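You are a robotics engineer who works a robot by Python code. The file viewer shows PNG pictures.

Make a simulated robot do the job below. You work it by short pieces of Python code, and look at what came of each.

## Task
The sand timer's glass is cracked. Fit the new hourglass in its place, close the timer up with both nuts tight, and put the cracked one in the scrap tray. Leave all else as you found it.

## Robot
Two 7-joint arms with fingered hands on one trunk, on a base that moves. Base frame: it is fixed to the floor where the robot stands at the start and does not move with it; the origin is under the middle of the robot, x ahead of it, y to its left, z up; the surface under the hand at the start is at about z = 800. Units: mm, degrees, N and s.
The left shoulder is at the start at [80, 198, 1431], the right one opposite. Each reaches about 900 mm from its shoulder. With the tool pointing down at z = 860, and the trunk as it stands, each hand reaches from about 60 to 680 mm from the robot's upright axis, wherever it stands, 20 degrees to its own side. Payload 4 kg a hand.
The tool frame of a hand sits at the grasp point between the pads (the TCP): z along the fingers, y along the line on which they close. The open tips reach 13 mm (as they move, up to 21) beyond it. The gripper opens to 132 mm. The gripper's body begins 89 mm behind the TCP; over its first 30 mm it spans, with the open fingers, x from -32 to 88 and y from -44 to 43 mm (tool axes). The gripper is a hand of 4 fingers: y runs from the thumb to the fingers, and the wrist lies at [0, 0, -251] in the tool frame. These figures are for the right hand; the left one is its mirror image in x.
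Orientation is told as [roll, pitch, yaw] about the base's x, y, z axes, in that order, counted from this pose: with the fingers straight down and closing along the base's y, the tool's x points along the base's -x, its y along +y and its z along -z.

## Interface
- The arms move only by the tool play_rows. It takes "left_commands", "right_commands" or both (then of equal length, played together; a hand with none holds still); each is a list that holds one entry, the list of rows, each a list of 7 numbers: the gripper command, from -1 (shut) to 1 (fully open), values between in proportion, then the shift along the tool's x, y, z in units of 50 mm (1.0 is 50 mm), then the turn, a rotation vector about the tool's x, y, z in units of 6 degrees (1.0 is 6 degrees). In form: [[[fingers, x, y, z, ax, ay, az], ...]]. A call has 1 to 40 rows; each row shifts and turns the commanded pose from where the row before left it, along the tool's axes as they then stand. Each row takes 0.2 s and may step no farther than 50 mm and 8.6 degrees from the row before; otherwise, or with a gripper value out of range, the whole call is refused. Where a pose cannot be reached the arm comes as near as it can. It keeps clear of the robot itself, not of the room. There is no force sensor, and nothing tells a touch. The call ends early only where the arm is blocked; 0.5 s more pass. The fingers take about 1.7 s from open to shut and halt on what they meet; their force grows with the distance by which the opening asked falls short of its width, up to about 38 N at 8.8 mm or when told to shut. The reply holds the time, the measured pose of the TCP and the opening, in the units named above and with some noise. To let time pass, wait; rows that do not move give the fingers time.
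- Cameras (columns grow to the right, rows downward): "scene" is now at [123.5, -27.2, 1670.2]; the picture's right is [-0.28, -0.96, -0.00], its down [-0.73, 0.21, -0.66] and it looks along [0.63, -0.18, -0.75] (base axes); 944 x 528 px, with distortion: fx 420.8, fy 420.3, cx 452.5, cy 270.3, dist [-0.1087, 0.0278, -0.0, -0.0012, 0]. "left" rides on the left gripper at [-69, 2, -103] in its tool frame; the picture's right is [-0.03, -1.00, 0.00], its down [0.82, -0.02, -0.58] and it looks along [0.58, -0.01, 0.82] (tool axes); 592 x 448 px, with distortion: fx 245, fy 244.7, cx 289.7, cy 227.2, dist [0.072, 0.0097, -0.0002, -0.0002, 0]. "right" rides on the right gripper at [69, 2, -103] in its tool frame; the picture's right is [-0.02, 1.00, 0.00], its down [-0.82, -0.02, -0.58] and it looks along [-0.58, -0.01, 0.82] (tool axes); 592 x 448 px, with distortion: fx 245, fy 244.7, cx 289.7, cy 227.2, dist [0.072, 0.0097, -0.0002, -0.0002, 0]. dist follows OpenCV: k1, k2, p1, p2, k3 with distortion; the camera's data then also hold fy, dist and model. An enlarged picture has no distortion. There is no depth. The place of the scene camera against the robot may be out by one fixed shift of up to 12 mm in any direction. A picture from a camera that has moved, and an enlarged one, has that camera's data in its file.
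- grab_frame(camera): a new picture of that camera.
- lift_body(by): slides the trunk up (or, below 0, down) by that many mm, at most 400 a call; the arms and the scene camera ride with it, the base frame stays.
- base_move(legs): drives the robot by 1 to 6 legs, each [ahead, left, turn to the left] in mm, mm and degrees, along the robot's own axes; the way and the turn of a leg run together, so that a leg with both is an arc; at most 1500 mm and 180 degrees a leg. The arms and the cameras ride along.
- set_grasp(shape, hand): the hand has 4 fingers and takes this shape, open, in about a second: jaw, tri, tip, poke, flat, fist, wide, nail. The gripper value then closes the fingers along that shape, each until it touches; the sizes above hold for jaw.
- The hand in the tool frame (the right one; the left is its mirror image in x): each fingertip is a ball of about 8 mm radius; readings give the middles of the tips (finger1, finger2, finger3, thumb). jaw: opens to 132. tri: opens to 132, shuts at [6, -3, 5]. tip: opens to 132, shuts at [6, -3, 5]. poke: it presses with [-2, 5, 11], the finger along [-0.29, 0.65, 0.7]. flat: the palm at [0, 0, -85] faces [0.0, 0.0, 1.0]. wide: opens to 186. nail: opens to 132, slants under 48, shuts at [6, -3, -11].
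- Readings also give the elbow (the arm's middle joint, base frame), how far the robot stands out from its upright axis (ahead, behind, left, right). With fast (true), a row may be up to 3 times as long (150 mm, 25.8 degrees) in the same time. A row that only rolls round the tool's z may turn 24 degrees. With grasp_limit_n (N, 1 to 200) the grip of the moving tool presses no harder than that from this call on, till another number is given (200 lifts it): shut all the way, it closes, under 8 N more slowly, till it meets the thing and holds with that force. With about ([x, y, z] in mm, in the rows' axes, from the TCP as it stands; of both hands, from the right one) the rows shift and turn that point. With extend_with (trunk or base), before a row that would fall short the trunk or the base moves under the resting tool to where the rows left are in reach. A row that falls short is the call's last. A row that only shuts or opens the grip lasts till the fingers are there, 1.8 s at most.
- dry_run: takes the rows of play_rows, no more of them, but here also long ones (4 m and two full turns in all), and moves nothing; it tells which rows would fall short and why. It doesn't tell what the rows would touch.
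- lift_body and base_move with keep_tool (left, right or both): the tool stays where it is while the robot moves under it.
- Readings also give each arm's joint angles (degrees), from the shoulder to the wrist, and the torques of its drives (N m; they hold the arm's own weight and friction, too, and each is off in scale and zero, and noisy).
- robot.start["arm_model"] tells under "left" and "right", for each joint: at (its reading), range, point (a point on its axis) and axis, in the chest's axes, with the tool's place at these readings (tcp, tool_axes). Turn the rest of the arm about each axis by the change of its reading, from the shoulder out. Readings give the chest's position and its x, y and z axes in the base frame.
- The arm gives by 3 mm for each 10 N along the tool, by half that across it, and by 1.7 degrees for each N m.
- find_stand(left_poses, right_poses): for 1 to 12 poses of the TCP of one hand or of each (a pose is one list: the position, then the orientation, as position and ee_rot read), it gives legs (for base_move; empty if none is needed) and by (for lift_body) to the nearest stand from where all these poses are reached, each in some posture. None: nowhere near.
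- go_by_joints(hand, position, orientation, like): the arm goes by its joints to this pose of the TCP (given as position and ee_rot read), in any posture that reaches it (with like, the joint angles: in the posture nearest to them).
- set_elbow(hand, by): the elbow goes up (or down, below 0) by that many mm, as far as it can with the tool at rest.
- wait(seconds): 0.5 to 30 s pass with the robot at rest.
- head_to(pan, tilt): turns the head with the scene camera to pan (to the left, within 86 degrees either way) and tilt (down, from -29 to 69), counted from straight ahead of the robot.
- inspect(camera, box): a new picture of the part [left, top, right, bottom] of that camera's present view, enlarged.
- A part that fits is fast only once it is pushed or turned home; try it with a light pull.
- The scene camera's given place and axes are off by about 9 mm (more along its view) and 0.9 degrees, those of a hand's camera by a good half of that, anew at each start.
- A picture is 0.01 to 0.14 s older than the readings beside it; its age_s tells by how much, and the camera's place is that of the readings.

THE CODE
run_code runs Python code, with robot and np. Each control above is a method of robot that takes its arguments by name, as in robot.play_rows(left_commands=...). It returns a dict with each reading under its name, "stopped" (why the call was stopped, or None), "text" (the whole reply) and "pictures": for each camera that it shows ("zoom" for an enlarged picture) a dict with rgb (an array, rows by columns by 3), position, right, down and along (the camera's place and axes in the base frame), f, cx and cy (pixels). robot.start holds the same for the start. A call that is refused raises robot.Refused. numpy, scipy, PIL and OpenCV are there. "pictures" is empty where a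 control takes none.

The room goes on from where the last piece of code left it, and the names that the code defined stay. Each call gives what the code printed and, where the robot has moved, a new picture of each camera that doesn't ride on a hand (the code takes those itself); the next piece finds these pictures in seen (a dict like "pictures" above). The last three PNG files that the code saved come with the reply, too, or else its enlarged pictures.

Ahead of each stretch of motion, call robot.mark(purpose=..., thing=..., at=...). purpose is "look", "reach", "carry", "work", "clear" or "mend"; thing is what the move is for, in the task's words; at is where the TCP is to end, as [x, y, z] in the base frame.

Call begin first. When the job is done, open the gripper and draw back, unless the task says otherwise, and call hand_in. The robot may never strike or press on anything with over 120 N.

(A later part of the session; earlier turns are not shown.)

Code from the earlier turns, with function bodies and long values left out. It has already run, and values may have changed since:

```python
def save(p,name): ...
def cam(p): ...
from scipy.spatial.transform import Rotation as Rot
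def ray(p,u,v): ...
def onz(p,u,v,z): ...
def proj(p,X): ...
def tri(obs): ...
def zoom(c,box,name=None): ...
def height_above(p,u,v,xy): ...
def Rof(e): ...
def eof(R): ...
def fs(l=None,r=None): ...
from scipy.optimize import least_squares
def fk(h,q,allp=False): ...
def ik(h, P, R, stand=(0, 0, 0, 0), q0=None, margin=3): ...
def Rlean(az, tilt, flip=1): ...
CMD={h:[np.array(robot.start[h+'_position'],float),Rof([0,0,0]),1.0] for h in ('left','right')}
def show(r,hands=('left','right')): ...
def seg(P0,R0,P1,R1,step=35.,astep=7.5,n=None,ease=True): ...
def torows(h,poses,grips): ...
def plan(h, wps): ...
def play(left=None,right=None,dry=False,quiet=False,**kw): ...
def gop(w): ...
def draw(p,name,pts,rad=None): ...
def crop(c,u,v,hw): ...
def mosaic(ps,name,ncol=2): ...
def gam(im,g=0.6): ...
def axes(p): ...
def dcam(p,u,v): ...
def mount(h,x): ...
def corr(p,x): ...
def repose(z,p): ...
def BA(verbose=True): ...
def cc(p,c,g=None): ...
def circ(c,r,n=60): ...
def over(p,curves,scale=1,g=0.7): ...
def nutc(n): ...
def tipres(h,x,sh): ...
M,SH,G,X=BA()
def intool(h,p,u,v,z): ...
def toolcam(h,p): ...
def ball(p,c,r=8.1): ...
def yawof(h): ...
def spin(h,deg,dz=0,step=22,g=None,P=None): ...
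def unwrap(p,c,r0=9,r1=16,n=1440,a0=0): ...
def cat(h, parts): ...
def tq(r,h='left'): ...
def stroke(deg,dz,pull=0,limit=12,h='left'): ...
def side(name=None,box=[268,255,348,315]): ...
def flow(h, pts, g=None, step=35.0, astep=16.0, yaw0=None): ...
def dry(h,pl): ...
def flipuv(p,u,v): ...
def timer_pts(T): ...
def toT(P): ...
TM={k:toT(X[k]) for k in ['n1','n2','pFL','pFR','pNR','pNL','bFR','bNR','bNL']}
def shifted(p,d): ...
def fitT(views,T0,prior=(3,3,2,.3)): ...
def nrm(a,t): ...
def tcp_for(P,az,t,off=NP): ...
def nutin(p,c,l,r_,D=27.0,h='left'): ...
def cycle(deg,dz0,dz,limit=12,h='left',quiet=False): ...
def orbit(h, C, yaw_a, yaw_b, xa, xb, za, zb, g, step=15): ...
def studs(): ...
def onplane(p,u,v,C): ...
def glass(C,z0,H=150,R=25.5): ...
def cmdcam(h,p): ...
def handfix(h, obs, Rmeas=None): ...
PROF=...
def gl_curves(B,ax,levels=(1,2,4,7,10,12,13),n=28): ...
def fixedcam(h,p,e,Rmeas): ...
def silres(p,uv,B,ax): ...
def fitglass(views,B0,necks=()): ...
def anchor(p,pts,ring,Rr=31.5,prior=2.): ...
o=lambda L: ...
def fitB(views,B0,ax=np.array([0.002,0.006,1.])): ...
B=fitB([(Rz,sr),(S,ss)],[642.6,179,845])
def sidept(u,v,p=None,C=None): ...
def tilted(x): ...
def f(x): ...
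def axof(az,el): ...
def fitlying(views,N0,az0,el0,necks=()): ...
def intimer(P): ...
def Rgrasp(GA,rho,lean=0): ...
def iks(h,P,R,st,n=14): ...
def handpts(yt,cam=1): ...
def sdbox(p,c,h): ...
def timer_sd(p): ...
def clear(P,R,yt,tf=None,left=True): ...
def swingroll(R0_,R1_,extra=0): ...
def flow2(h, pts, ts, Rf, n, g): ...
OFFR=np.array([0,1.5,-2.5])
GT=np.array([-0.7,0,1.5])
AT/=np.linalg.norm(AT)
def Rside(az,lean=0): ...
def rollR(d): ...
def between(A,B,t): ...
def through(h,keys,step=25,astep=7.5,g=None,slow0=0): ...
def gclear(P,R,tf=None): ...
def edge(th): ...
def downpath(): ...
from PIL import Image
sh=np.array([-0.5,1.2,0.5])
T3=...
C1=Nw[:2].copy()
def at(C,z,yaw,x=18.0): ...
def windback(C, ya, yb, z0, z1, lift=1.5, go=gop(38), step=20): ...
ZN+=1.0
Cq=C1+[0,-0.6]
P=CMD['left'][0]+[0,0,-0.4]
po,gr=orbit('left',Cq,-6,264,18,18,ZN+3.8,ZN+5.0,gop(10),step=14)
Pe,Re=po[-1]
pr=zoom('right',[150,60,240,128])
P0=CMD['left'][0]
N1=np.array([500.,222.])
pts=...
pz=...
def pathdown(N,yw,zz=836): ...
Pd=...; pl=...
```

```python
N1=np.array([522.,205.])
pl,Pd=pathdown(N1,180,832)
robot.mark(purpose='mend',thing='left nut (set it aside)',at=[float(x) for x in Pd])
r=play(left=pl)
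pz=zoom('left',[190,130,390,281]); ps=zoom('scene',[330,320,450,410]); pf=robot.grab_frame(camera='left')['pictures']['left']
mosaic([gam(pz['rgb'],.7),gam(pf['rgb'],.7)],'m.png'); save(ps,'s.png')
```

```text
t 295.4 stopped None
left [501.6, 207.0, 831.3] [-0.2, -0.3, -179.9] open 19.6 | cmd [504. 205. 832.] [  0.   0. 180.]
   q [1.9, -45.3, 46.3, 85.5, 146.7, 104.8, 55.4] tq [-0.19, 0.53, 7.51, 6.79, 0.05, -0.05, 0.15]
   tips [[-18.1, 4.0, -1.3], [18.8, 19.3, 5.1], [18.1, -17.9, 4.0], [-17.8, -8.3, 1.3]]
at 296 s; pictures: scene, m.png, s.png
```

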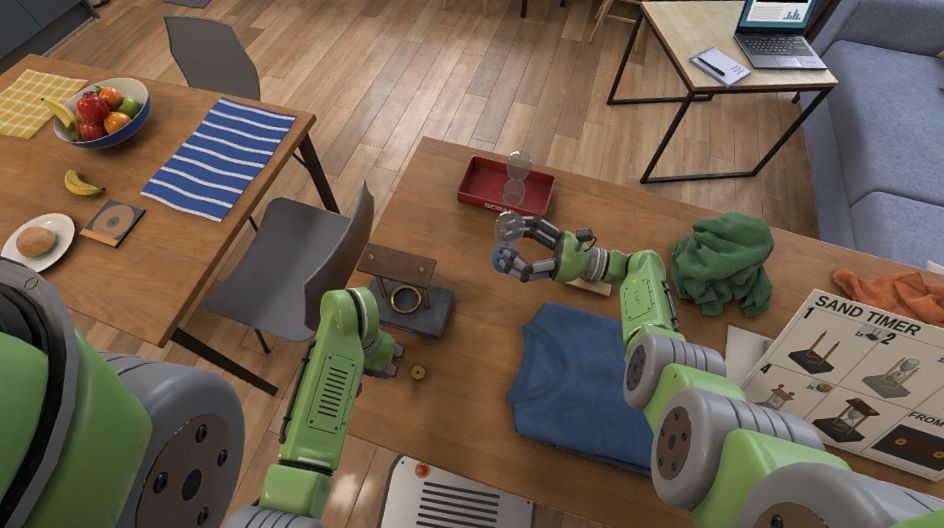

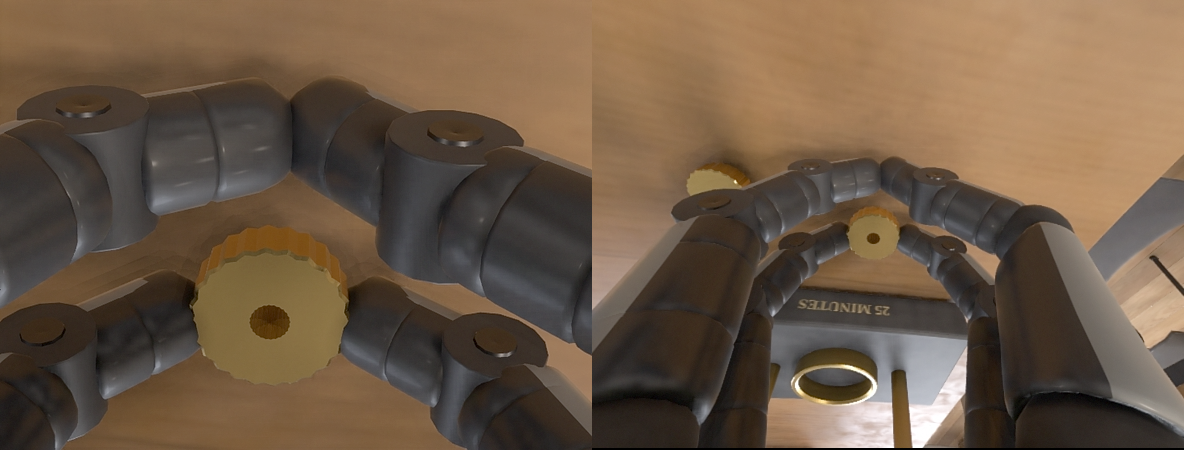

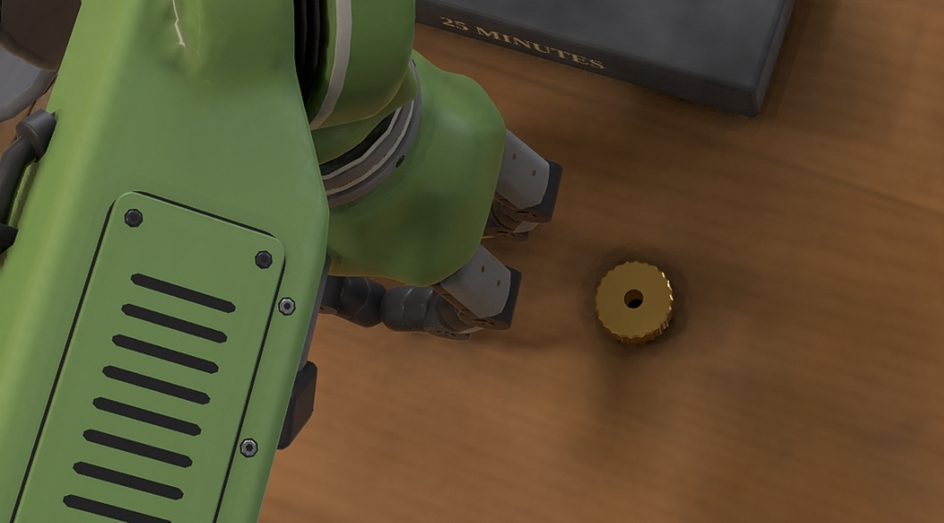

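```python
P=CMD['left'][0].copy()
r=play(left=[dict(P=P+[0,0,-8],n=1),dict(P=P+[0,0,-12],n=1),dict(P=P+[0,0,-13.3],n=1)])
pz0=zoom('left',[190,130,390,281])
r=play(left=[dict(g=gop(40),n=1)])
pz=zoom('left',[190,130,390,281])
mosaic([gam(pz0['rgb'],.7),gam(pz['rgb'],.7)],'m.png')
```

```text
t 299.3 stopped None
left [502.4, 205.1, 816.9] [-0.4, -0.3, -179.8] open 19.6 | cmd [504.  205.  818.7] [  0.   0. 180.]
   q [1.8, -43.7, 44.2, 84.0, 148.0, 101.9, 56.8] tq [-0.43, 1.07, 7.5, 6.6, -0.03, -0.11, 0.2]
   tips [[-18.1, 4.0, -1.3], [18.8, 19.3, 5.1], [18.1, -17.9, 4.0], [-17.8, -8.3, 1.3]]
t 300.9 stopped None
left [502.6, 205.1, 817.1] [-0.4, -0.3, -179.8] open 40.0 | cmd [504.  205.  818.7] [  0.   0. 180.]
   q [1.8, -43.8, 44.2, 84.0, 148.0, 101.9, 56.9] tq [0.25, 0.76, 7.41, 6.4, 0.02, 0.05, 0.13]
   tips [[-18.1, 28.7, 5.1], [17.2, 28.8, 5.1], [18.2, -29.2, 4.6], [-17.6, -29.0, 5.2]]
at 301 s; pictures: scene, m.png
```

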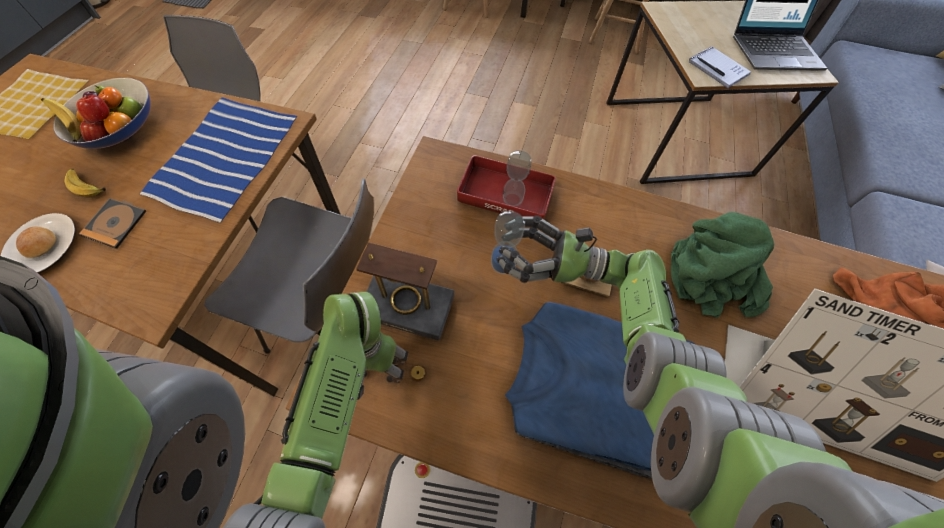

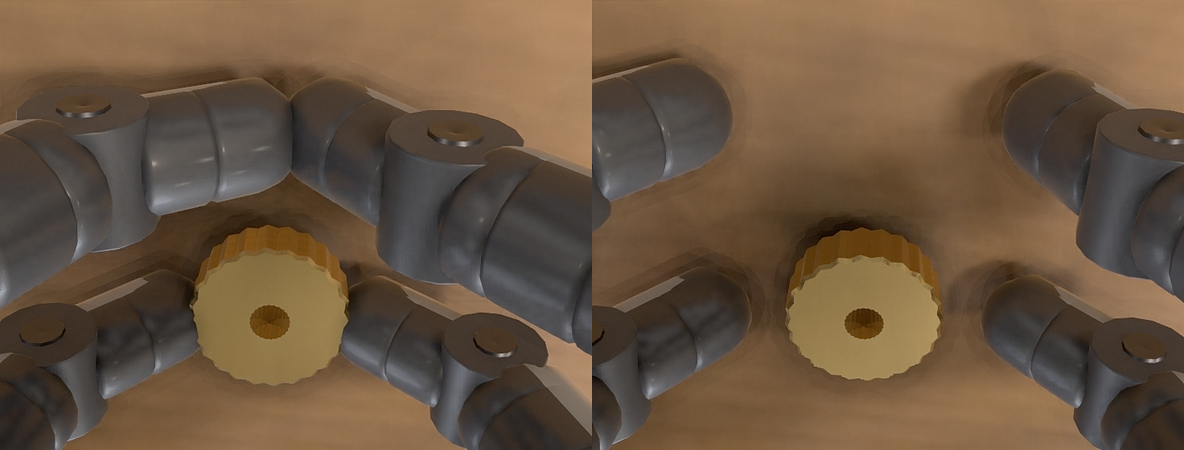

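```python
n_=nutin(pz,(272,323),(194,316),(351,326)); NUT1=CMD['left'][0]+CMD['left'][1]@n_; print(n_,NUT1)
P0=CMD['left'][0]
PC=np.array([T3[0],T3[1]])
pts=[(P0[0],P0[1],P0[2]+22,180),(515,198,900,165),(535,190,990,135),(562,186,1030,112),(610,182,1038,92),(PC[0],PC[1],1020,83.5)]
po,gr=flow('left',pts,yaw0=180,step=35,astep=8)
gr=[gop(40) if p[0][2]<900 else gop(74) for p in po]
pl=(po,gr)
if dry('left',pl):
    robot.mark(purpose='mend',thing='top plate (take it off again)',at=[float(PC[0]),float(PC[1]),1020.])
    r=play(left=pl)
    pf=robot.grab_frame(camera='left')['pictures']['left']; pz=zoom('left',[140,70,440,297]); pr=zoom('right',[130,40,250,130])
    mosaic([gam(pz['rgb'],.7),gam(pr['rgb'],.7)],'m.png'); save(pf,'l.png')
```

```text
[17.86  0.16  3.64] [521.86 204.84 815.06]
14 every row is in reach
Traceback (most recent call last):
  File "code147", line 10, in <module>
    r=play(left=pl)
  File "code8", line 38, in play
    r=robot.play_rows(**args,**kw)
Refused: row 3 steps farther than a row can; nothing moved
at 301 s; pictures: scene
```

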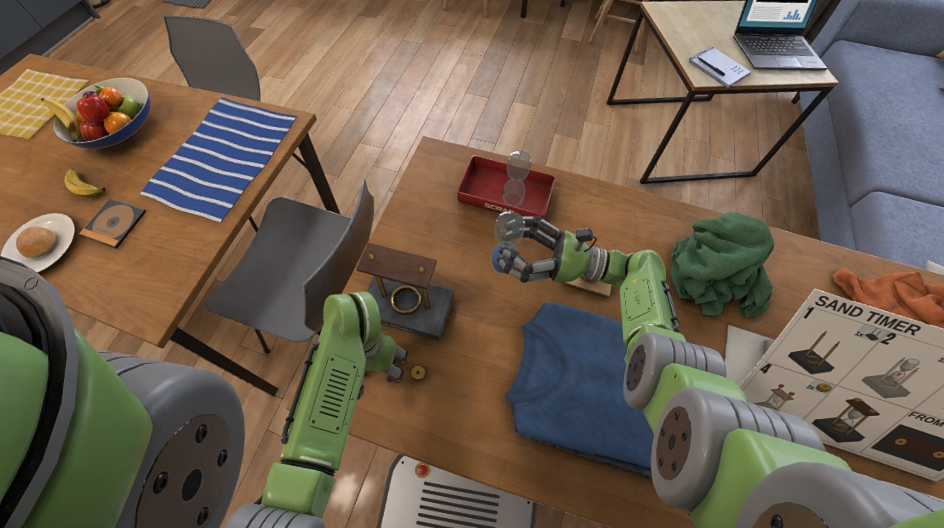

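```python
po,gr=flow('left',pts,yaw0=180,step=30,astep=6.5)
gr=[gop(40) if p[0][2]<900 else gop(74) for p in po]
pl=(po,gr)
rows=np.array(torows('left',*pl)); print(np.linalg.norm(rows[:,1:4],axis=1).max()*50,np.linalg.norm(rows[:,4:],axis=1).max()*6)
if dry('left',pl):
    r=play(left=pl)
    pf=robot.grab_frame(camera='left')['pictures']['left']; pz=zoom('left',[140,70,440,297]); pr=zoom('right',[130,40,250,130])
    mosaic([gam(pz['rgb'],.7),gam(pr['rgb'],.7)],'m.png'); save(pf,'l.png')
```

```text
27.212877224776527 7.7820677752861585
17 every row is in reach
t 305.0 stopped None
left [641.3, 179.3, 1017.0] [0.4, -0.3, 83.6] open 73.9 | cmd [ 643.62  178.77 1020.  ] [ 0.   0.  83.5]
   q [-3.0, -32.2, 82.5, 59.6, 123.9, 142.4, -59.0] tq [0.24, 6.19, 11.76, 6.89, 0.1, -0.12, 0.18]
   tips [[-18.4, 45.2, 5.4], [17.7, 44.5, 4.4], [17.7, -45.1, 5.1], [-18.1, -44.8, 4.7]]
at 305 s; pictures: scene, m.png, l.png
```

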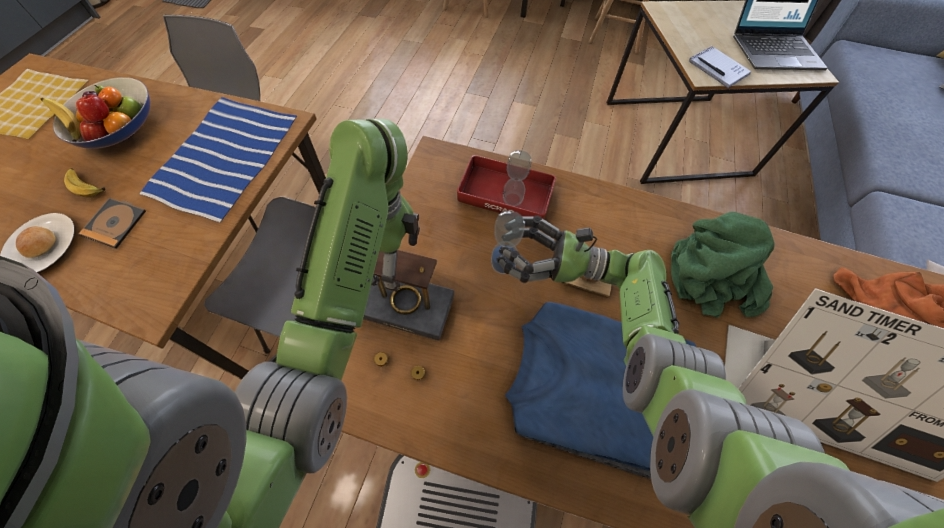

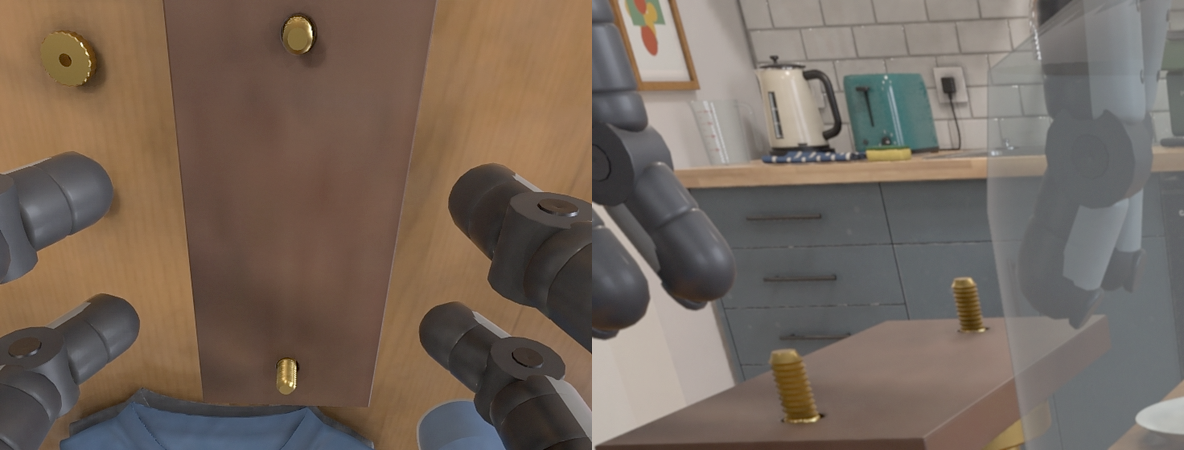

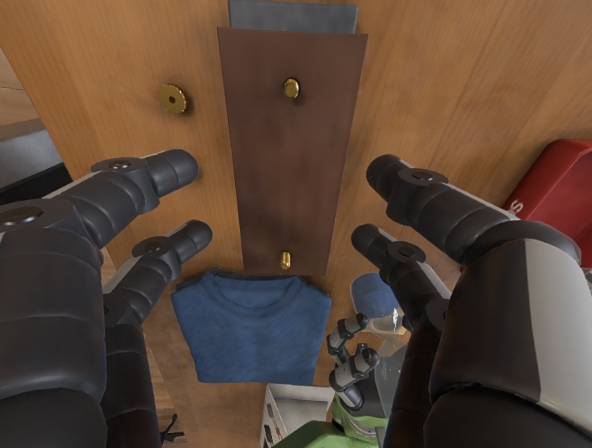

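```python
for z in (24,26,28,30):
    c=[intool('left',pf,u,v,z) for u,v in [(217.7,28),(367.3,34),(327,275),(243,272)]]
    c2=[intool('left',pz,u,v,z) for u,v in [(203,402),(369,407)]]
    s=[intool('left',pz,u,v,z-11.5) for u,v in [(298,36),(286,390)]]
    print(z,np.round(np.mean(c,0),1),'w',np.linalg.norm(c[0]-c[1]).round(1),np.linalg.norm(c2[0]-c2[1]).round(1),'l',np.linalg.norm(c[0]-c2[0]).round(1),np.linalg.norm(c[1]-c2[1]).round(1),'studs',np.round(s[0],1),np.round(s[1],1),np.linalg.norm(s[0]-s[1]).round(1))
print([np.round(intool('left',pf,u,v,26.5),1) for u,v in [(217.7,28),(367.3,34),(327,275),(243,272)]])
```

```text
24 [ 0.  -2.4 24. ] w 55.4 56.9 l 128.8 129.5 studs [-47.8  -2.6  12.5] [46.7 -1.7 12.5] 94.5
26 [ 1.  -2.4 26. ] w 56.4 57.9 l 130.9 131.7 studs [-47.5  -2.6  14.5] [48.7 -1.8 14.5] 96.2
28 [ 2.  -2.4 28. ] w 57.3 58.8 l 133.1 133.9 studs [-47.3  -2.6  16.5] [50.7 -1.8 16.5] 98.0
30 [ 3.  -2.4 30. ] w 58.2 59.8 l 135.2 136.0 studs [-47.1  -2.6  18.5] [52.7 -1.8 18.5] 99.7
[array([-64.4,  25.4,  26.5]), array([-64.2, -31.2,  26.5]), array([ 67.6, -31.5,  26.5]), array([66.1, 27.6, 26.5])]
at 305 s; pictures: none, as the robot has not moved
```

```python
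Pp=CMD['left'][0]+CMD['left'][1]@np.array([1.1,-2.3,24.5]); Rp=Rlean(83.1,0); print(Pp)
robot.mark(purpose='mend',thing='top plate (take it off again)',at=[float(x) for x in Pp])
r=play(left=[dict(P=Pp+[0,0,12],R=Rp,n=1),dict(P=Pp+[0,0,3],n=1),dict(P=Pp,n=1),dict(P=Pp,g=gop(66),n=1)],grasp_limit_n=20)
pf=robot.grab_frame(camera='left')['pictures']['left']; pz=zoom('left',[140,70,440,297]); pr=zoom('right',[110,60,250,166])
mosaic([gam(pz['rgb'],.7),gam(pr['rgb'],.7)],'m.png'); save(pf,'l.png')
```

```text
[645.78 177.42 995.5 ]
t 306.8 stopped None
left [644.0, 177.6, 991.6] [0.4, -0.3, 83.4] open 65.2 | cmd [645.78 177.42 995.5 ] [ 0.   0.  83.1]
   q [-3.1, -30.3, 76.9, 60.9, 127.3, 137.8, -56.0] tq [0.1, 6.56, 11.79, 6.52, -0.06, -0.03, 0.17]
   tips [[-18.6, 41.4, 5.0], [17.8, 40.8, 4.3], [17.9, -40.8, 4.4], [-17.8, -40.2, 5.3]]
at 307 s; pictures: scene, m.png, l.png
```

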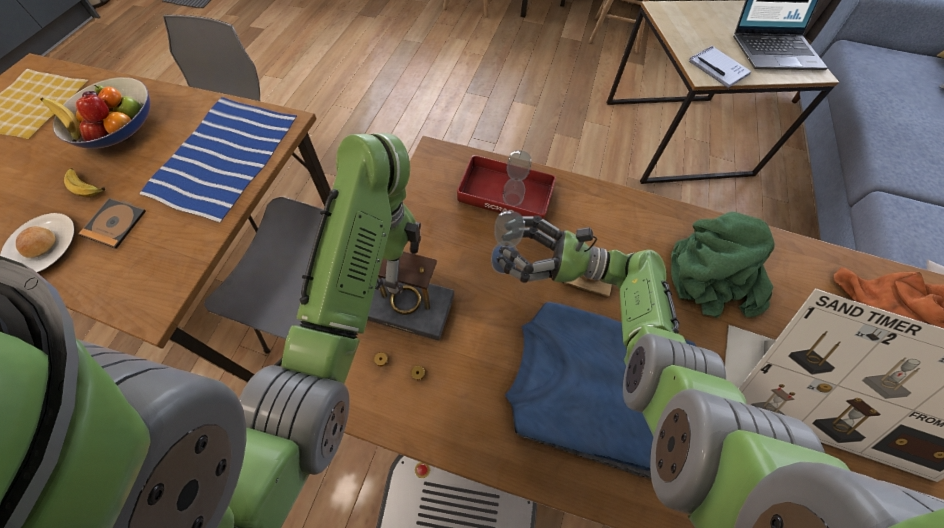

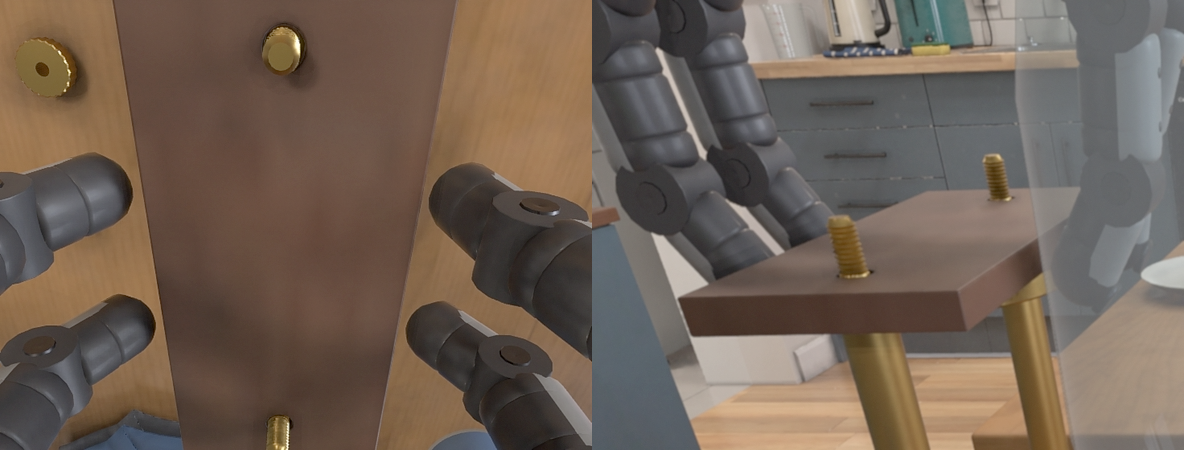

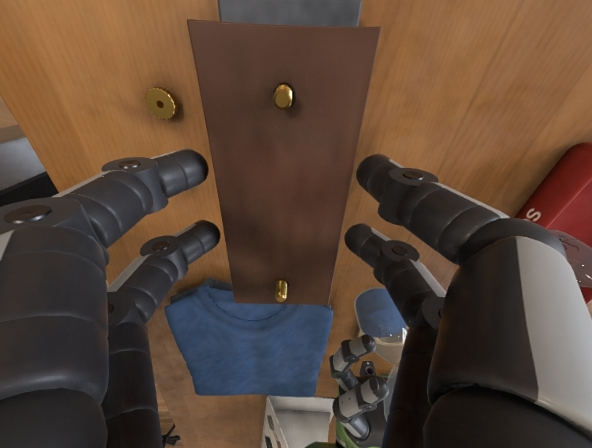

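```python
def platefit(p,uvs):
    f=lambda z:[np.linalg.norm(intool('left',p,*uvs[0],z[0])-intool('left',p,*uvs[3],z[0]))-131.6,np.linalg.norm(intool('left',p,*uvs[1],z[0])-intool('left',p,*uvs[2],z[0]))-131.6]
    z=least_squares(f,[5.]).x[0]; c=np.array([intool('left',p,*uv,z) for uv in uvs]); print('z',round(z,2),'centre',c.mean(0),'\n',c); return c
c=platefit(pf,[(187.5,20),(380,27),(330,305),(234,302)])
```

```text
z 1.33 centre [ 1.03 -0.32  1.33] 
 [[-64.69  28.28   1.33]
 [-64.84 -28.48   1.33]
 [ 67.58 -30.16   1.33]
 [ 66.07  29.1    1.33]]
at 307 s; pictures: none, as the robot has not moved
```

```python
r=play(left=[dict(g=gop(40),n=1)],grasp_limit_n=20)
s0=studs()
PSEAT=CMD['left'][0].copy(); RSEAT=CMD['left'][1].copy(); PSEATr=np.array(r['left_position'])
r=play(left=[dict(P=PSEAT+[0,0,3],n=1),dict(P=PSEAT+[0,0,9],n=1),dict(P=PSEAT+[0,0,17],n=1),dict(P=PSEAT+[0,0,26],n=1)])
s1=studs(); pr=zoom('right',[110,60,250,166])
mosaic([gam(x['rgb'],.7) for x in s0+s1],'m.png'); save(pr,'r.png')
```

```text
t 307.9 stopped None
left [643.9, 177.7, 991.4] [0.4, -0.3, 83.4] open 52.6 | cmd [645.78 177.42 995.5 ] [ 0.   0.  83.1]
   q [-3.1, -30.3, 76.8, 60.9, 127.3, 137.8, -56.0] tq [-0.04, 6.91, 12.18, 6.78, -0.06, -0.05, 0.14]
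   tips [[-17.6, 34.1, 4.8], [18.2, 33.9, 5.4], [17.7, -33.8, 5.6], [-18.0, -34.3, 4.1]]
t 309.2 stopped None
left [645.0, 178.1, 1019.3] [0.4, -0.3, 83.4] open 52.2 | cmd [ 645.78  177.42 1021.5 ] [ 0.   0.  83.1]
   q [-3.1, -32.0, 82.6, 59.5, 123.6, 142.9, -59.8] tq [-0.22, 7.4, 12.35, 6.61, -0.15, 0.06, 0.15]
   tips [[-17.6, 34.1, 4.8], [18.2, 33.9, 5.4], [17.7, -33.8, 5.6], [-18.0, -34.3, 4.1]]
at 309 s; pictures: scene, m.png, r.png
```

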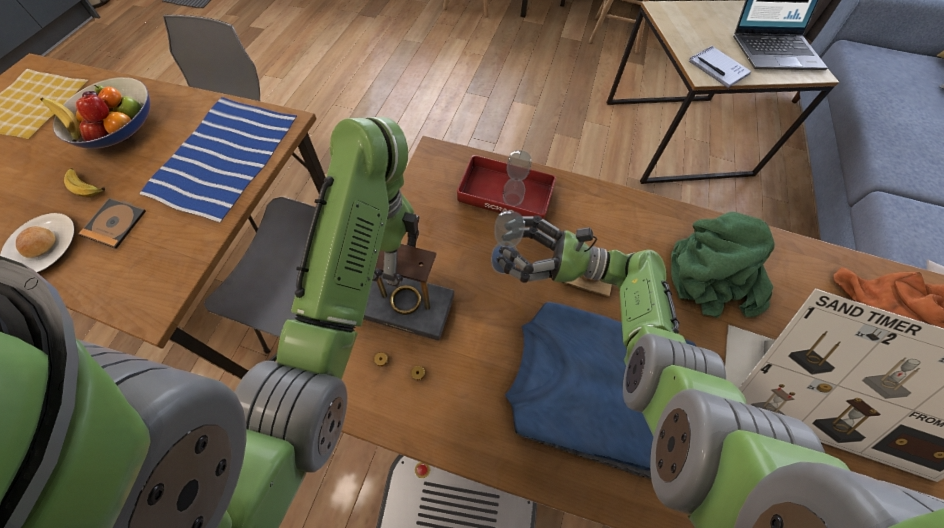

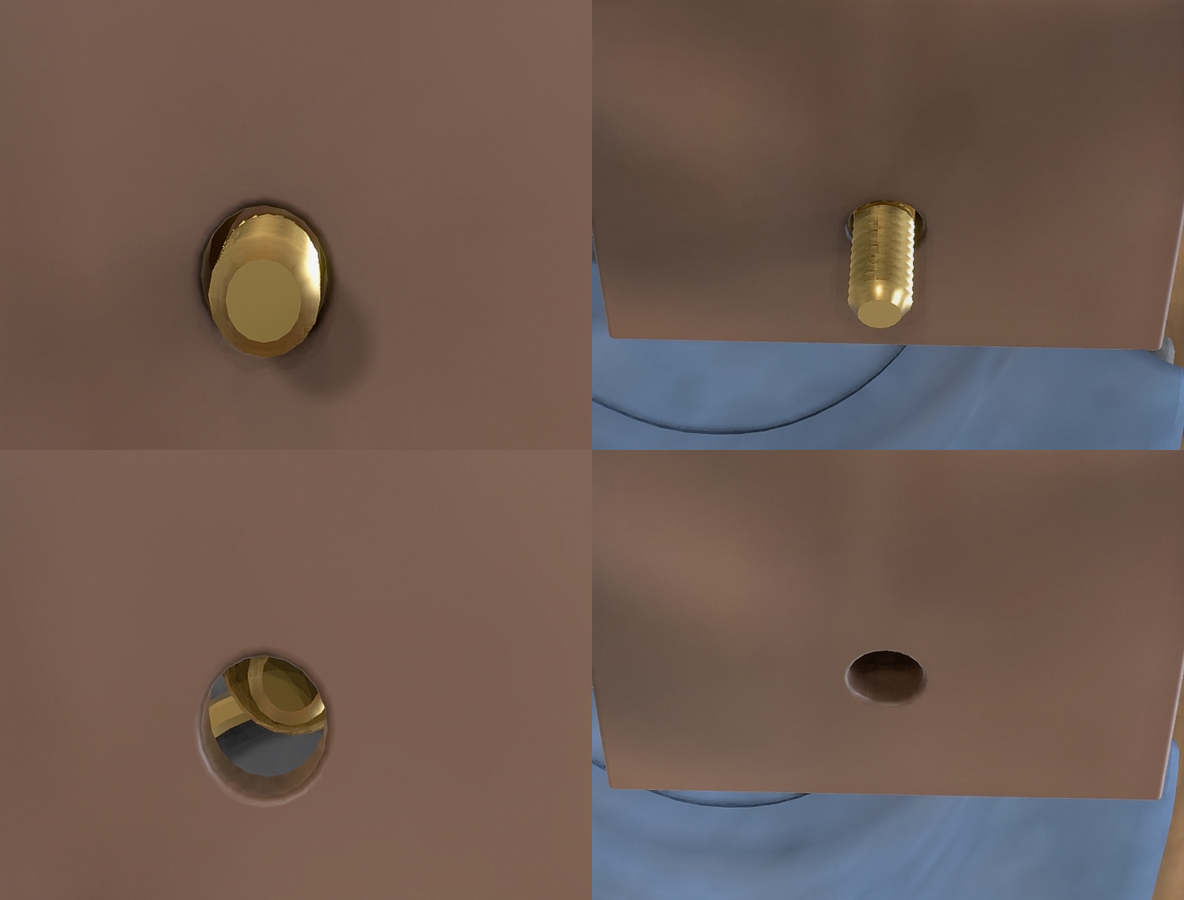

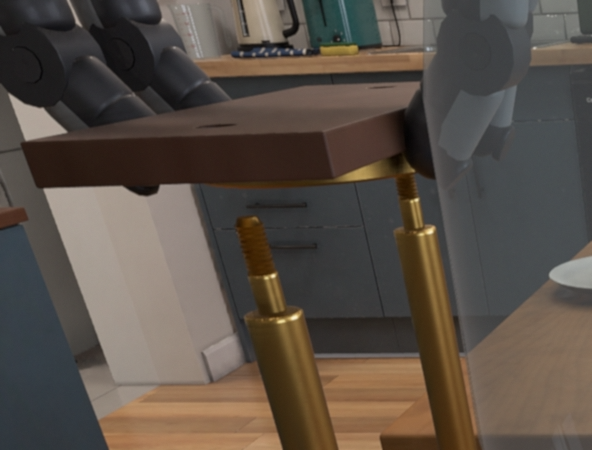

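```python
print(r['right_position'],r['right_ee_rot'],CMD['right'][0],eof(CMD['right'][1]), r['chest position'])
def up_tf(T):
    c_,s_=np.cos(np.radians(T[2])),np.sin(np.radians(T[2]))
    return lambda Q: np.array([c_*(Q[0]-T[0])+s_*(Q[1]-T[1]),-s_*(Q[0]-T[0])+c_*(Q[1]-T[1]),Q[2]])
tf=up_tf(T3); RC=np.array([T3[0],T3[1],840.7])
Rg=Rside(83.5,-1.7)
print('axis',Rg@AT, CMD['right'][1]@AT)
def tcpg(neck,R=Rg): return np.array(neck,float)-R@GT
keysR=[(tcpg([728,50,1020]),Rside(85,-1.7)),(tcpg([712,135,1052]),Rg),(tcpg([680,172,1055]),Rg),(tcpg([T3[0],T3[1],1050]),Rg),(tcpg([T3[0],T3[1],1000]),Rg),(tcpg([T3[0],T3[1],945]),Rg)]
plR=through('right',keysR,step=28,slow0=1)
PL=CMD['left'][0]
plL=flow('left',[(PL[0]+2,PL[1]+3,PL[2]+14,83.1),(680,255,1048,83.1),(715,350,1045,83.1)],step=32)
print(len(plR[0]),len(plL[0]))
for P,R in plR[0]:
    cl=clear(P,R,26,tf=tf,left=False); gc=gclear(P,R,tf=tf)
    print(np.round(P),{k:v for k,v in cl.items() if k in('post1','post2','base')},{k:round(v,1) for k,v in gc.items() if k in('post1','post2','ring')})
q,e=ik('left',np.array([715,350,1042.]),Rlean(83.1,0),stand=(202,0,0,-7),q0=r['left_joint angles']); print(q,e)
Pq,Rq,pp=fk('left',q,allp=True); print(np.round(np.array(pp)+[202,0,1423]))
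play(left=(list(plL[0]),list(plL[1])),right=(list(plR[0]),list(plR[1])),dry=True);
```

```text
[733.6, -11.6, 970.7] [-176.7, 88.2, 89.4] [735. -10. 970.] [-180.    88.3   86. ] [203.1, 0.3, 1421.5]
axis [ 0.01 -0.    1.  ] [ 0.01 -0.    1.  ]
15 8
[735.  -5. 978.] {'base': (np.float64(145.9), 'finger0'), 'post1': (np.float64(213.1), 'nail'), 'post2': (np.float64(129.0), 'nail')} {'post1': np.float64(212.8), 'post2': np.float64(133.2), 'ring': np.float64(159.9)}
[733.   9. 992.] {'base': (np.float64(151.6), 'finger0'), 'post1': (np.float64(199.9), 'nail'), 'post2': (np.float64(116.9), 'nail')} {'post1': np.float64(200.0), 'post2': np.float64(121.7), 'ring': np.float64(155.6)}
[ 731.   25. 1005.] {'base': (np.float64(156.8), 'finger0'), 'post1': (np.float64(183.9), 'nail'), 'post2': (np.float64(102.5), 'nail')} {'post1': np.float64(184.4), 'post2': np.float64(108.1), 'ring': np.float64(150.5)}
[ 729.   43. 1017.] {'base': (np.float64(162.7), 'finger0'), 'post1': (np.float64(165.8), 'nail'), 'post2': (np.float64(86.8), 'nail')} {'post1': np.float64(166.8), 'post2': np.float64(93.4), 'ring': np.float64(145.2)}
[ 726.   64. 1029.] {'base': (np.float64(170.2), 'finger0'), 'post1': (np.float64(144.8), 'nail'), 'post2': (np.float64(68.2), 'finger0')} {'post1': np.float64(146.4), 'post2': np.float64(77.6), 'ring': np.float64(141.0)}
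[ 722.   91. 1041.] {'base': (np.float64(180.4), 'finger1'), 'post1': (np.float64(119.8), 'nail'), 'post2': (np.float64(47.7), 'finger0')} {'post1': np.float64(121.1), 'post2': np.float64(60.1), 'ring': np.float64(138.7)}
[ 716.  118. 1050.] {'base': (np.float64(188.7), 'finger2'), 'post1': (np.float64(94.8), 'nail'), 'post2': (np.float64(32.5), 'finger1')} {'post1': np.float64(94.2), 'post2': np.float64(46.7), 'ring': np.float64(138.9)}
[ 707.  143. 1054.] {'base': (np.float64(189.5), 'body'), 'post1': (np.float64(71.7), 'nail'), 'post2': (np.float64(21.7), 'finger1')} {'post1': np.float64(68.6), 'post2': np.float64(38.5), 'ring': np.float64(138.3)}
[ 688.  166. 1055.] {'base': (np.float64(186.9), 'flange'), 'post1': (np.float64(48.1), 'nail'), 'post2': (np.float64(16.8), 'finger1')} {'post1': np.float64(39.0), 'post2': np.float64(29.5), 'ring': np.float64(138.9)}
[ 660.  175. 1054.] {'base': (np.float64(184.7), 'flange'), 'post1': (np.float64(40.9), 'nail'), 'post2': (np.float64(28.6), 'finger2')} {'post1': np.float64(19.2), 'post2': np.float64(18.1), 'ring': np.float64(137.7)}
[ 643.  177. 1047.] {'base': (np.float64(177.6), 'flange'), 'post1': (np.float64(42.2), 'nail'), 'post2': (np.float64(35.9), 'finger2')} {'post1': np.float64(15.9), 'post2': np.float64(15.9), 'ring': np.float64(130.4)}
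[ 643.  177. 1017.] {'base': (np.float64(148.4), 'flange'), 'post1': (np.float64(34.4), 'nail'), 'post2': (np.float64(29.6), 'finger2')} {'post1': np.float64(15.9), 'post2': np.float64(15.9), 'ring': np.float64(100.7)}
[643. 177. 987.] {'base': (np.float64(119.2), 'flange'), 'post1': (np.float64(34.4), 'nail'), 'post2': (np.float64(29.6), 'finger2')} {'post1': np.float64(15.9), 'post2': np.float64(15.9), 'ring': np.float64(70.5)}
[643. 177. 960.] {'base': (np.float64(92.0), 'body'), 'post1': (np.float64(34.4), 'nail'), 'post2': (np.float64(29.6), 'finger2')} {'post1': np.float64(15.9), 'post2': np.float64(15.9), 'ring': np.float64(42.7)}
[643. 177. 946.] {'base': (np.float64(78.3), 'body'), 'post1': (np.float64(34.4), 'nail'), 'post2': (np.float64(29.6), 'finger2')} {'post1': np.float64(15.9), 'post2': np.float64(15.9), 'ring': np.float64(28.8)}
[ 19.23  -3.4   72.99  38.78 126.65 139.08 -79.42] 0.00018670770367114616
[[ 279.  198. 1523.]
 [ 279.  198. 1423.]
 [ 270.  195. 1256.]
 [ 431.  251. 1231.]
 [ 529.  285. 1228.]
 [ 715.  350. 1293.]
 [ 715.  350. 1223.]]
15 rows: every row is in reach
left fingertips at the last pose, as now bent (base frame): [[682.0, 373.0, 1038.0], [677.0, 337.0, 1038.0], [745.0, 329.0, 1038.0], [749.0, 365.0, 1038.0]]
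right fingertips at the last pose, as now bent (base frame): [[668.0, 178.0, 965.0], [666.0, 179.0, 929.0], [618.0, 185.0, 929.0], [617.0, 184.0, 966.0]]
at 309 s; pictures: scene
```

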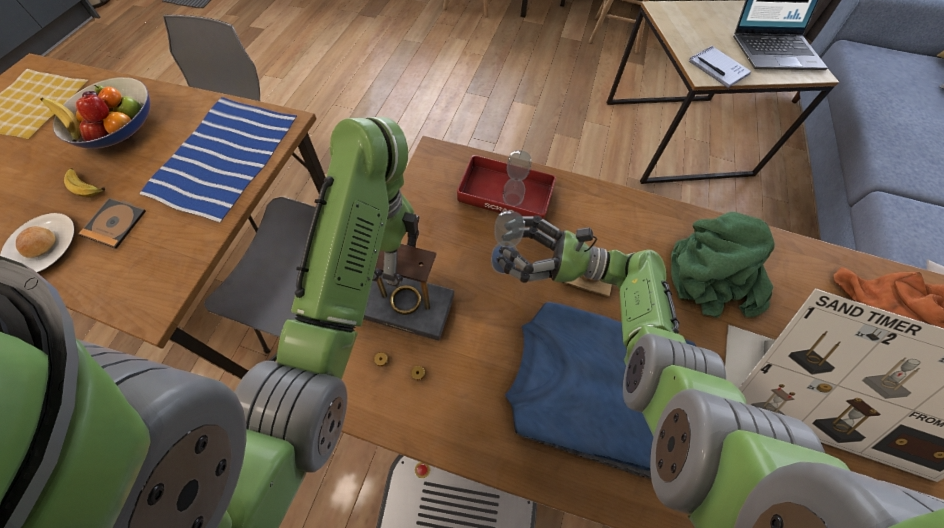

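```python
plR=through('right',keysR,step=21,slow0=1)
robot.mark(purpose='mend',thing='new hourglass (put it back in the ring)',at=[float(x) for x in plR[0][-1][0]])
r=play(left=(list(plL[0]),list(plL[1])),right=plR)
pr=robot.grab_frame(camera='right')['pictures']['right']; pz=zoom('right',[200,240,380,430]); ps=zoom('scene',[360,235,480,335])
mosaic([gam(pr['rgb'],.7),gam(pz['rgb'],.7)],'m.png'); Image.fromarray(gam(ps['rgb'],.7)).save('s.png')
```

```text
t 314.5 stopped None
left [713.3, 349.7, 1043.1] [0.1, -0.2, 83.3] open 52.2 | cmd [ 715.  350. 1045.] [ 0.   0.  83.1]
   q [19.3, -5.2, 75.5, 38.0, 126.8, 138.6, -78.9] tq [0.05, 11.6, 13.47, 7.16, 0.01, 0.0, 0.15]
   tips [[-17.6, 34.1, 4.8], [18.2, 33.9, 5.4], [17.7, -33.8, 5.6], [-18.0, -34.3, 4.1]]
right [643.1, 175.5, 947.5] [177.7, 88.3, 81.2] open 36.8 | cmd [643.45 177.26 945.66] [180.   88.3  83.5]
   q [-20.4, 8.7, 2.3, 54.2, 126.0, -78.8, -5.9] tq [-0.13, 10.09, 9.35, 6.58, 1.23, -0.18, 0.0]
   tips [[17.9, 25.4, 4.5], [-17.8, 24.1, 4.5], [-18.1, -24.2, 5.0], [18.8, -25.6, 5.4]]
at 314 s; pictures: scene, m.png, s.png
```

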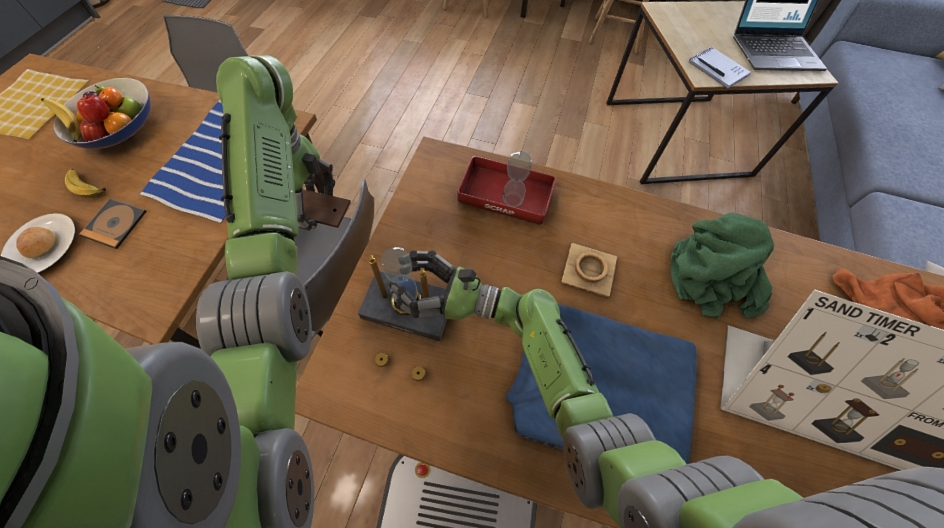

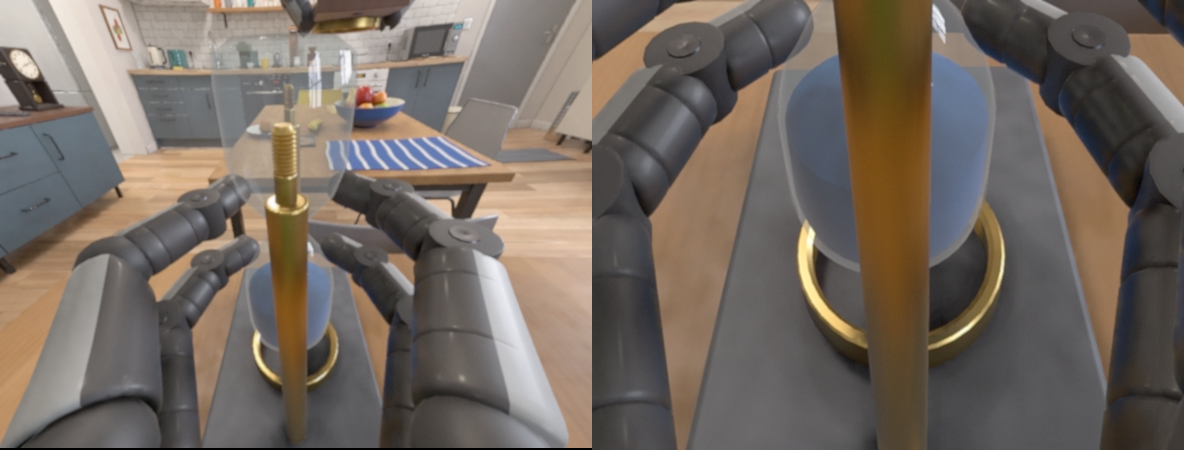

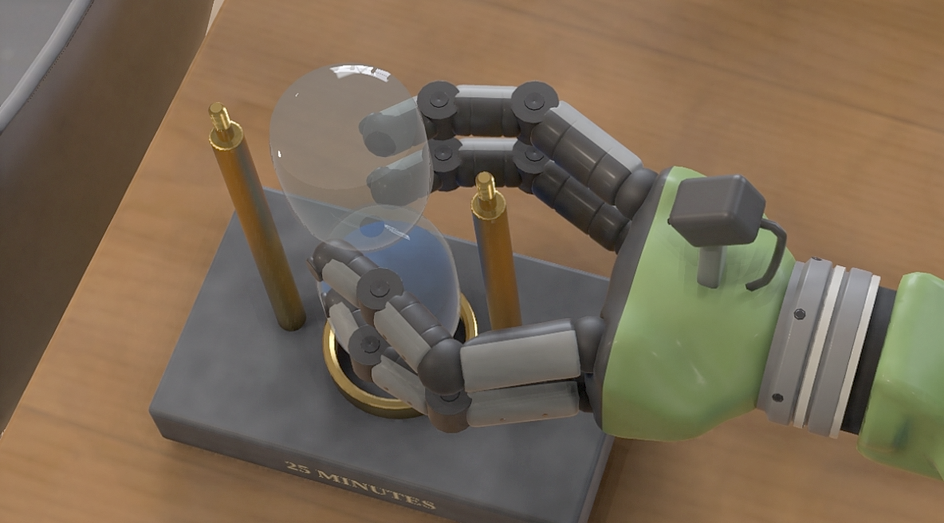

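```python
w=timer_pts(T3)
ps=zoom('scene',[368,240,436,322]); psc=shifted(cc(ps,'scene'),sh)
pz=zoom('right',[235,265,355,400]); pz2=zoom('right',[200,25,375,180])
Bp=CMD['right'][0]-OFFR+CMD['right'][1]@(GT-75*AT); axp=CMD['right'][1]@AT; print('pred bottom',Bp,axp)
ring=lambda R_,z=840.7:np.array([[RC[0]+R_*np.cos(t),RC[1]+R_*np.sin(t),z] for t in np.linspace(0,2*np.pi,40)])
def rc(p):
    q=cmdcam('right',p); q['position']=q['position']-OFFR; return q
cv=gl_curves(Bp,axp,levels=(1,2,4,10,12,13))
ims=[]
for p in (psc,rc(pz),rc(pz2)):
    ims.append(over(p,[np.vstack(cv),ring(31.5),w(TM['t1']),w(TM['t2'])]))
    print(p['rgb'].shape,proj(p,w(TM['t1'])),proj(p,w(TM['t2'])),proj(p,w(TM['f1'])))
Image.fromarray(ims[0]).save('s.png'); mosaic(ims[1:],'m.png')
```

```text
pred bottom [643.1  177.31 872.5 ] [ 0.01 -0.    1.  ]
(523, 944, 3) [273.13  99.59] [600.14 184.63] [367.05 358.12]
(450, 592, 3) [ 265.2 -590.8] [ 241.24 -442.12] [289.83 129.74]
(450, 592, 3) [291.43 187.19] [270.23 318.73] [313.22 824.69]
at 314 s; pictures: s.png, m.png
```

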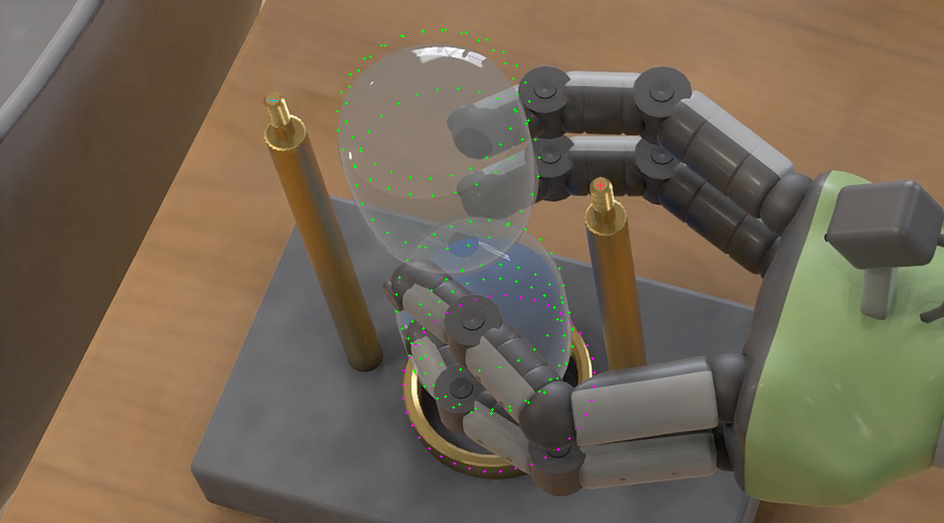

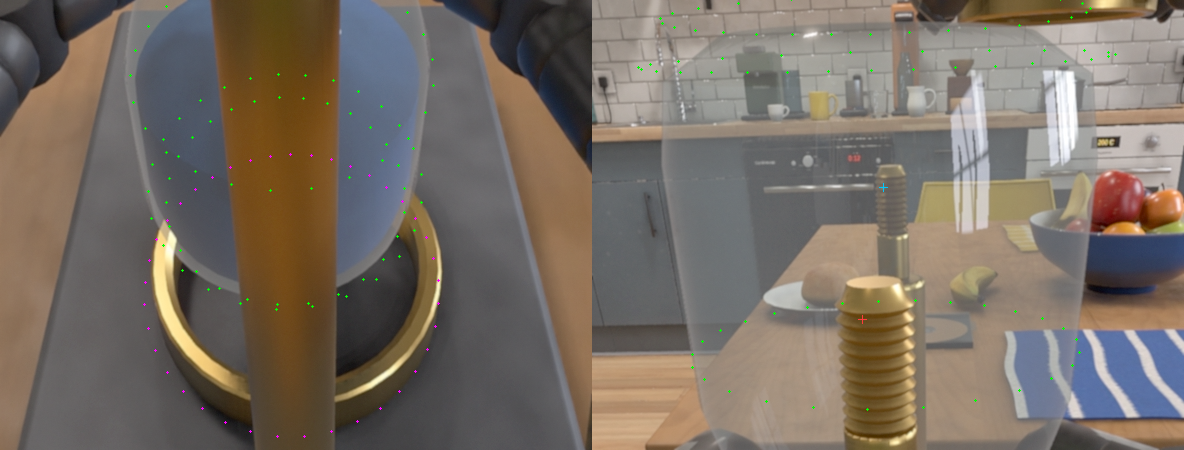

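```python
pa=anchor(psc,[(w(TM['t1']),(274,98)),(w(TM['t2']),(601,183)),(w(TM['f1']),(365,355)),(w(TM['bNL']),(191,466))],[(405,395),(592,372)])
x=handfix('right',[(pz2,w(TM['t1']),299,167),(pz2,w(TM['t2']),283,283)])
def rc2(p,x=x):
    t,Rm=mount('right',M['right']); R=Rot.from_rotvec(np.radians(x[3:])).as_matrix()@CMD['right'][1]
    q=dict(p); q['position']=CMD['right'][0]+x[:3]+R@t; q['right'],q['down'],q['along']=(R@Rm).T; return q
print('ring edges',[np.round(onz(rc2(pz),*uv,840)-RC,1) for uv in [(153,270),(442,272)]])
B,ax=fitglass([(pa,[(338,135),(345,180),(365,227),(538,175),(532,125),(505,70),(440,45),(375,66),(568,305),(550,260),(571,345),(396,318)]),
  (rc2(pz),[(126,70),(428,60),(143,185),(417,180),(185,267),(380,265),(238,291),(338,288)]),(rc2(pz2),[(70,170),(504,170),(92,320),(489,320)])],Bp)
print('offset to ring',RC[:2]-B[:2])
```

```text
shift [-1.37 -0.46  1.2 ] [-0.2 -0.3 -0.6 -0.4  1.1  0.4 -0.5  0.5 -1.5 -1.7]
true-cmd [-0.84  2.67 -0.81 -0.07  0.01  0.13] sd [0.39 3.11 0.44] res [-0.5  0.2  0.2 -0.1]
ring edges [array([-30.2,   7.3,  -0.7]), array([31. , -0.9, -0.7])]
Traceback (most recent call last):
  File "code156", line 7, in <module>
    B,ax=fitglass([(pa,[(338,135),(345,180),(365,227),(538,175),(532,125),(505,70),(440,45),(375,66),(568,305),(550,260),(571,345),(396,318)]),
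         ~~~~~~~~^^^^^^^^^^^^^^^^^^^^^^^^^^^^^^^^^^^^^^^^^^^^^^^^^^^^^^^^^^^^^^^^^^^^^^^^^^^^^^^^^^^^^^^^^^^^^^^^^^^^^^^^^^^^^^^^^^^^^^^^^^^^^^
  File "code81", line 24, in fitglass
    s=least_squares(f,np.full(5,10.),diff_step=1e-2,jac='3-point'); x=s.x-10; ax=np.array([x[3]/100,x[4]/100,1]); ax/=np.linalg.norm(ax)
  File "code81", line 20, in f
    for p,pts in views: out+=[silres(p,uv,B,ax)/0.6 for uv in pts]
                              ~~~~~~^^^^^^^^^^^
  File "code81", line 5, in silres
    a=rad-np.interp(h,ph,pr); b=np.maximum(-h,h-150)
          ~~~~~~~~~^^^^^^^^^
ValueError: object of too small depth for desired array
at 314 s; pictures: none, as the robot has not moved
```

```python
_PH=np.array([h for r_,h in PROF[1:-1]],float); _PR=np.array([r_ for r_,h in PROF[1:-1]],float)
def silres(p,uv,B,ax):
    o,d=ray(p,*uv); t0=np.dot(B+75*ax-o,d); t=t0+np.linspace(-110,110,441); Q=o+t[:,None]*d-B; h=Q@ax; rad=np.linalg.norm(Q-h[:,None]*ax,axis=1)
    a=rad-np.interp(h,_PH,_PR); b=np.maximum(-h,h-150)
    return np.min(np.where((a>0)&(b>0),np.hypot(a,b),np.maximum(a,b)))
V=[(pa,[(338,135),(345,180),(365,227),(538,175),(532,125),(505,70),(440,45),(375,66),(568,305),(550,260),(571,345),(396,318)]),
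  (rc2(pz),[(126,70),(428,60),(143,185),(417,180),(185,267),(380,265),(238,291),(338,288)]),(rc2(pz2),[(70,170),(504,170),(92,320),(489,320)])]
B,ax=fitglass(V,Bp)
print('offset to ring',RC[:2]-B[:2])
for p,pts in V: print(np.round([silres(p,uv,B,ax) for uv in pts],1))
B2,ax2=fitglass(V[:1],Bp)
```

```text
bottom [642.32 180.26 870.76] tilt deg (top toward x,y) [-0.42 -1.25] rms 2.564118597067371
offset to ring [ 1.3  -1.48]
[-0.5  0.8  1.1  0.6  0.4 -1.3 -2.2 -2.2  2.6  0.9  2.6 -1.7]
[ 0.2 -0.8  0.  -1.6 -1.1 -1.8 -2.4 -2.3]
[-3.2 -0.3 -2.4  0. ]
bottom [639.5  176.44 874.2 ] tilt deg (top toward x,y) [-1.07 -0.46] rms 0.4810491254985027
at 314 s; pictures: none, as the robot has not moved
```

```python
P=CMD['right'][0]+[2.2,1.6,0]
robot.mark(purpose='mend',thing='new hourglass (put it back in the ring)',at=[float(P[0]),float(P[1]),905.])
r=play(right=[dict(P=P+[0,0,-12],n=1),dict(P=P+[0,0,-23],n=1),dict(P=P+[0,0,-28],n=1)])
ps=zoom('scene',[380,270,430,325]); psc=shifted(cc(ps,'scene'),sh+[-1.37,-0.46,1.2])
pz=zoom('right',[235,275,355,385])
Image.fromarray(gam(ps['rgb'],.6)).save('s.png'); Image.fromarray(gam(pz['rgb'],.7)).save('r.png')
```

```text
t 315.6 stopped None
right [643.4, 178.7, 919.0] [176.7, 88.1, 80.2] open 36.8 | cmd [645.65 178.86 917.66] [180.   88.3  83.5]
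   q [-20.7, 15.6, -2.3, 44.1, 130.2, -81.1, -13.4] tq [-0.1, 10.7, 9.0, 6.13, 1.08, -0.27, -0.03]
   tips [[17.9, 25.4, 4.5], [-17.8, 24.1, 4.5], [-18.1, -24.2, 5.0], [18.8, -25.6, 5.4]]
at 316 s; pictures: scene, s.png, r.png
```

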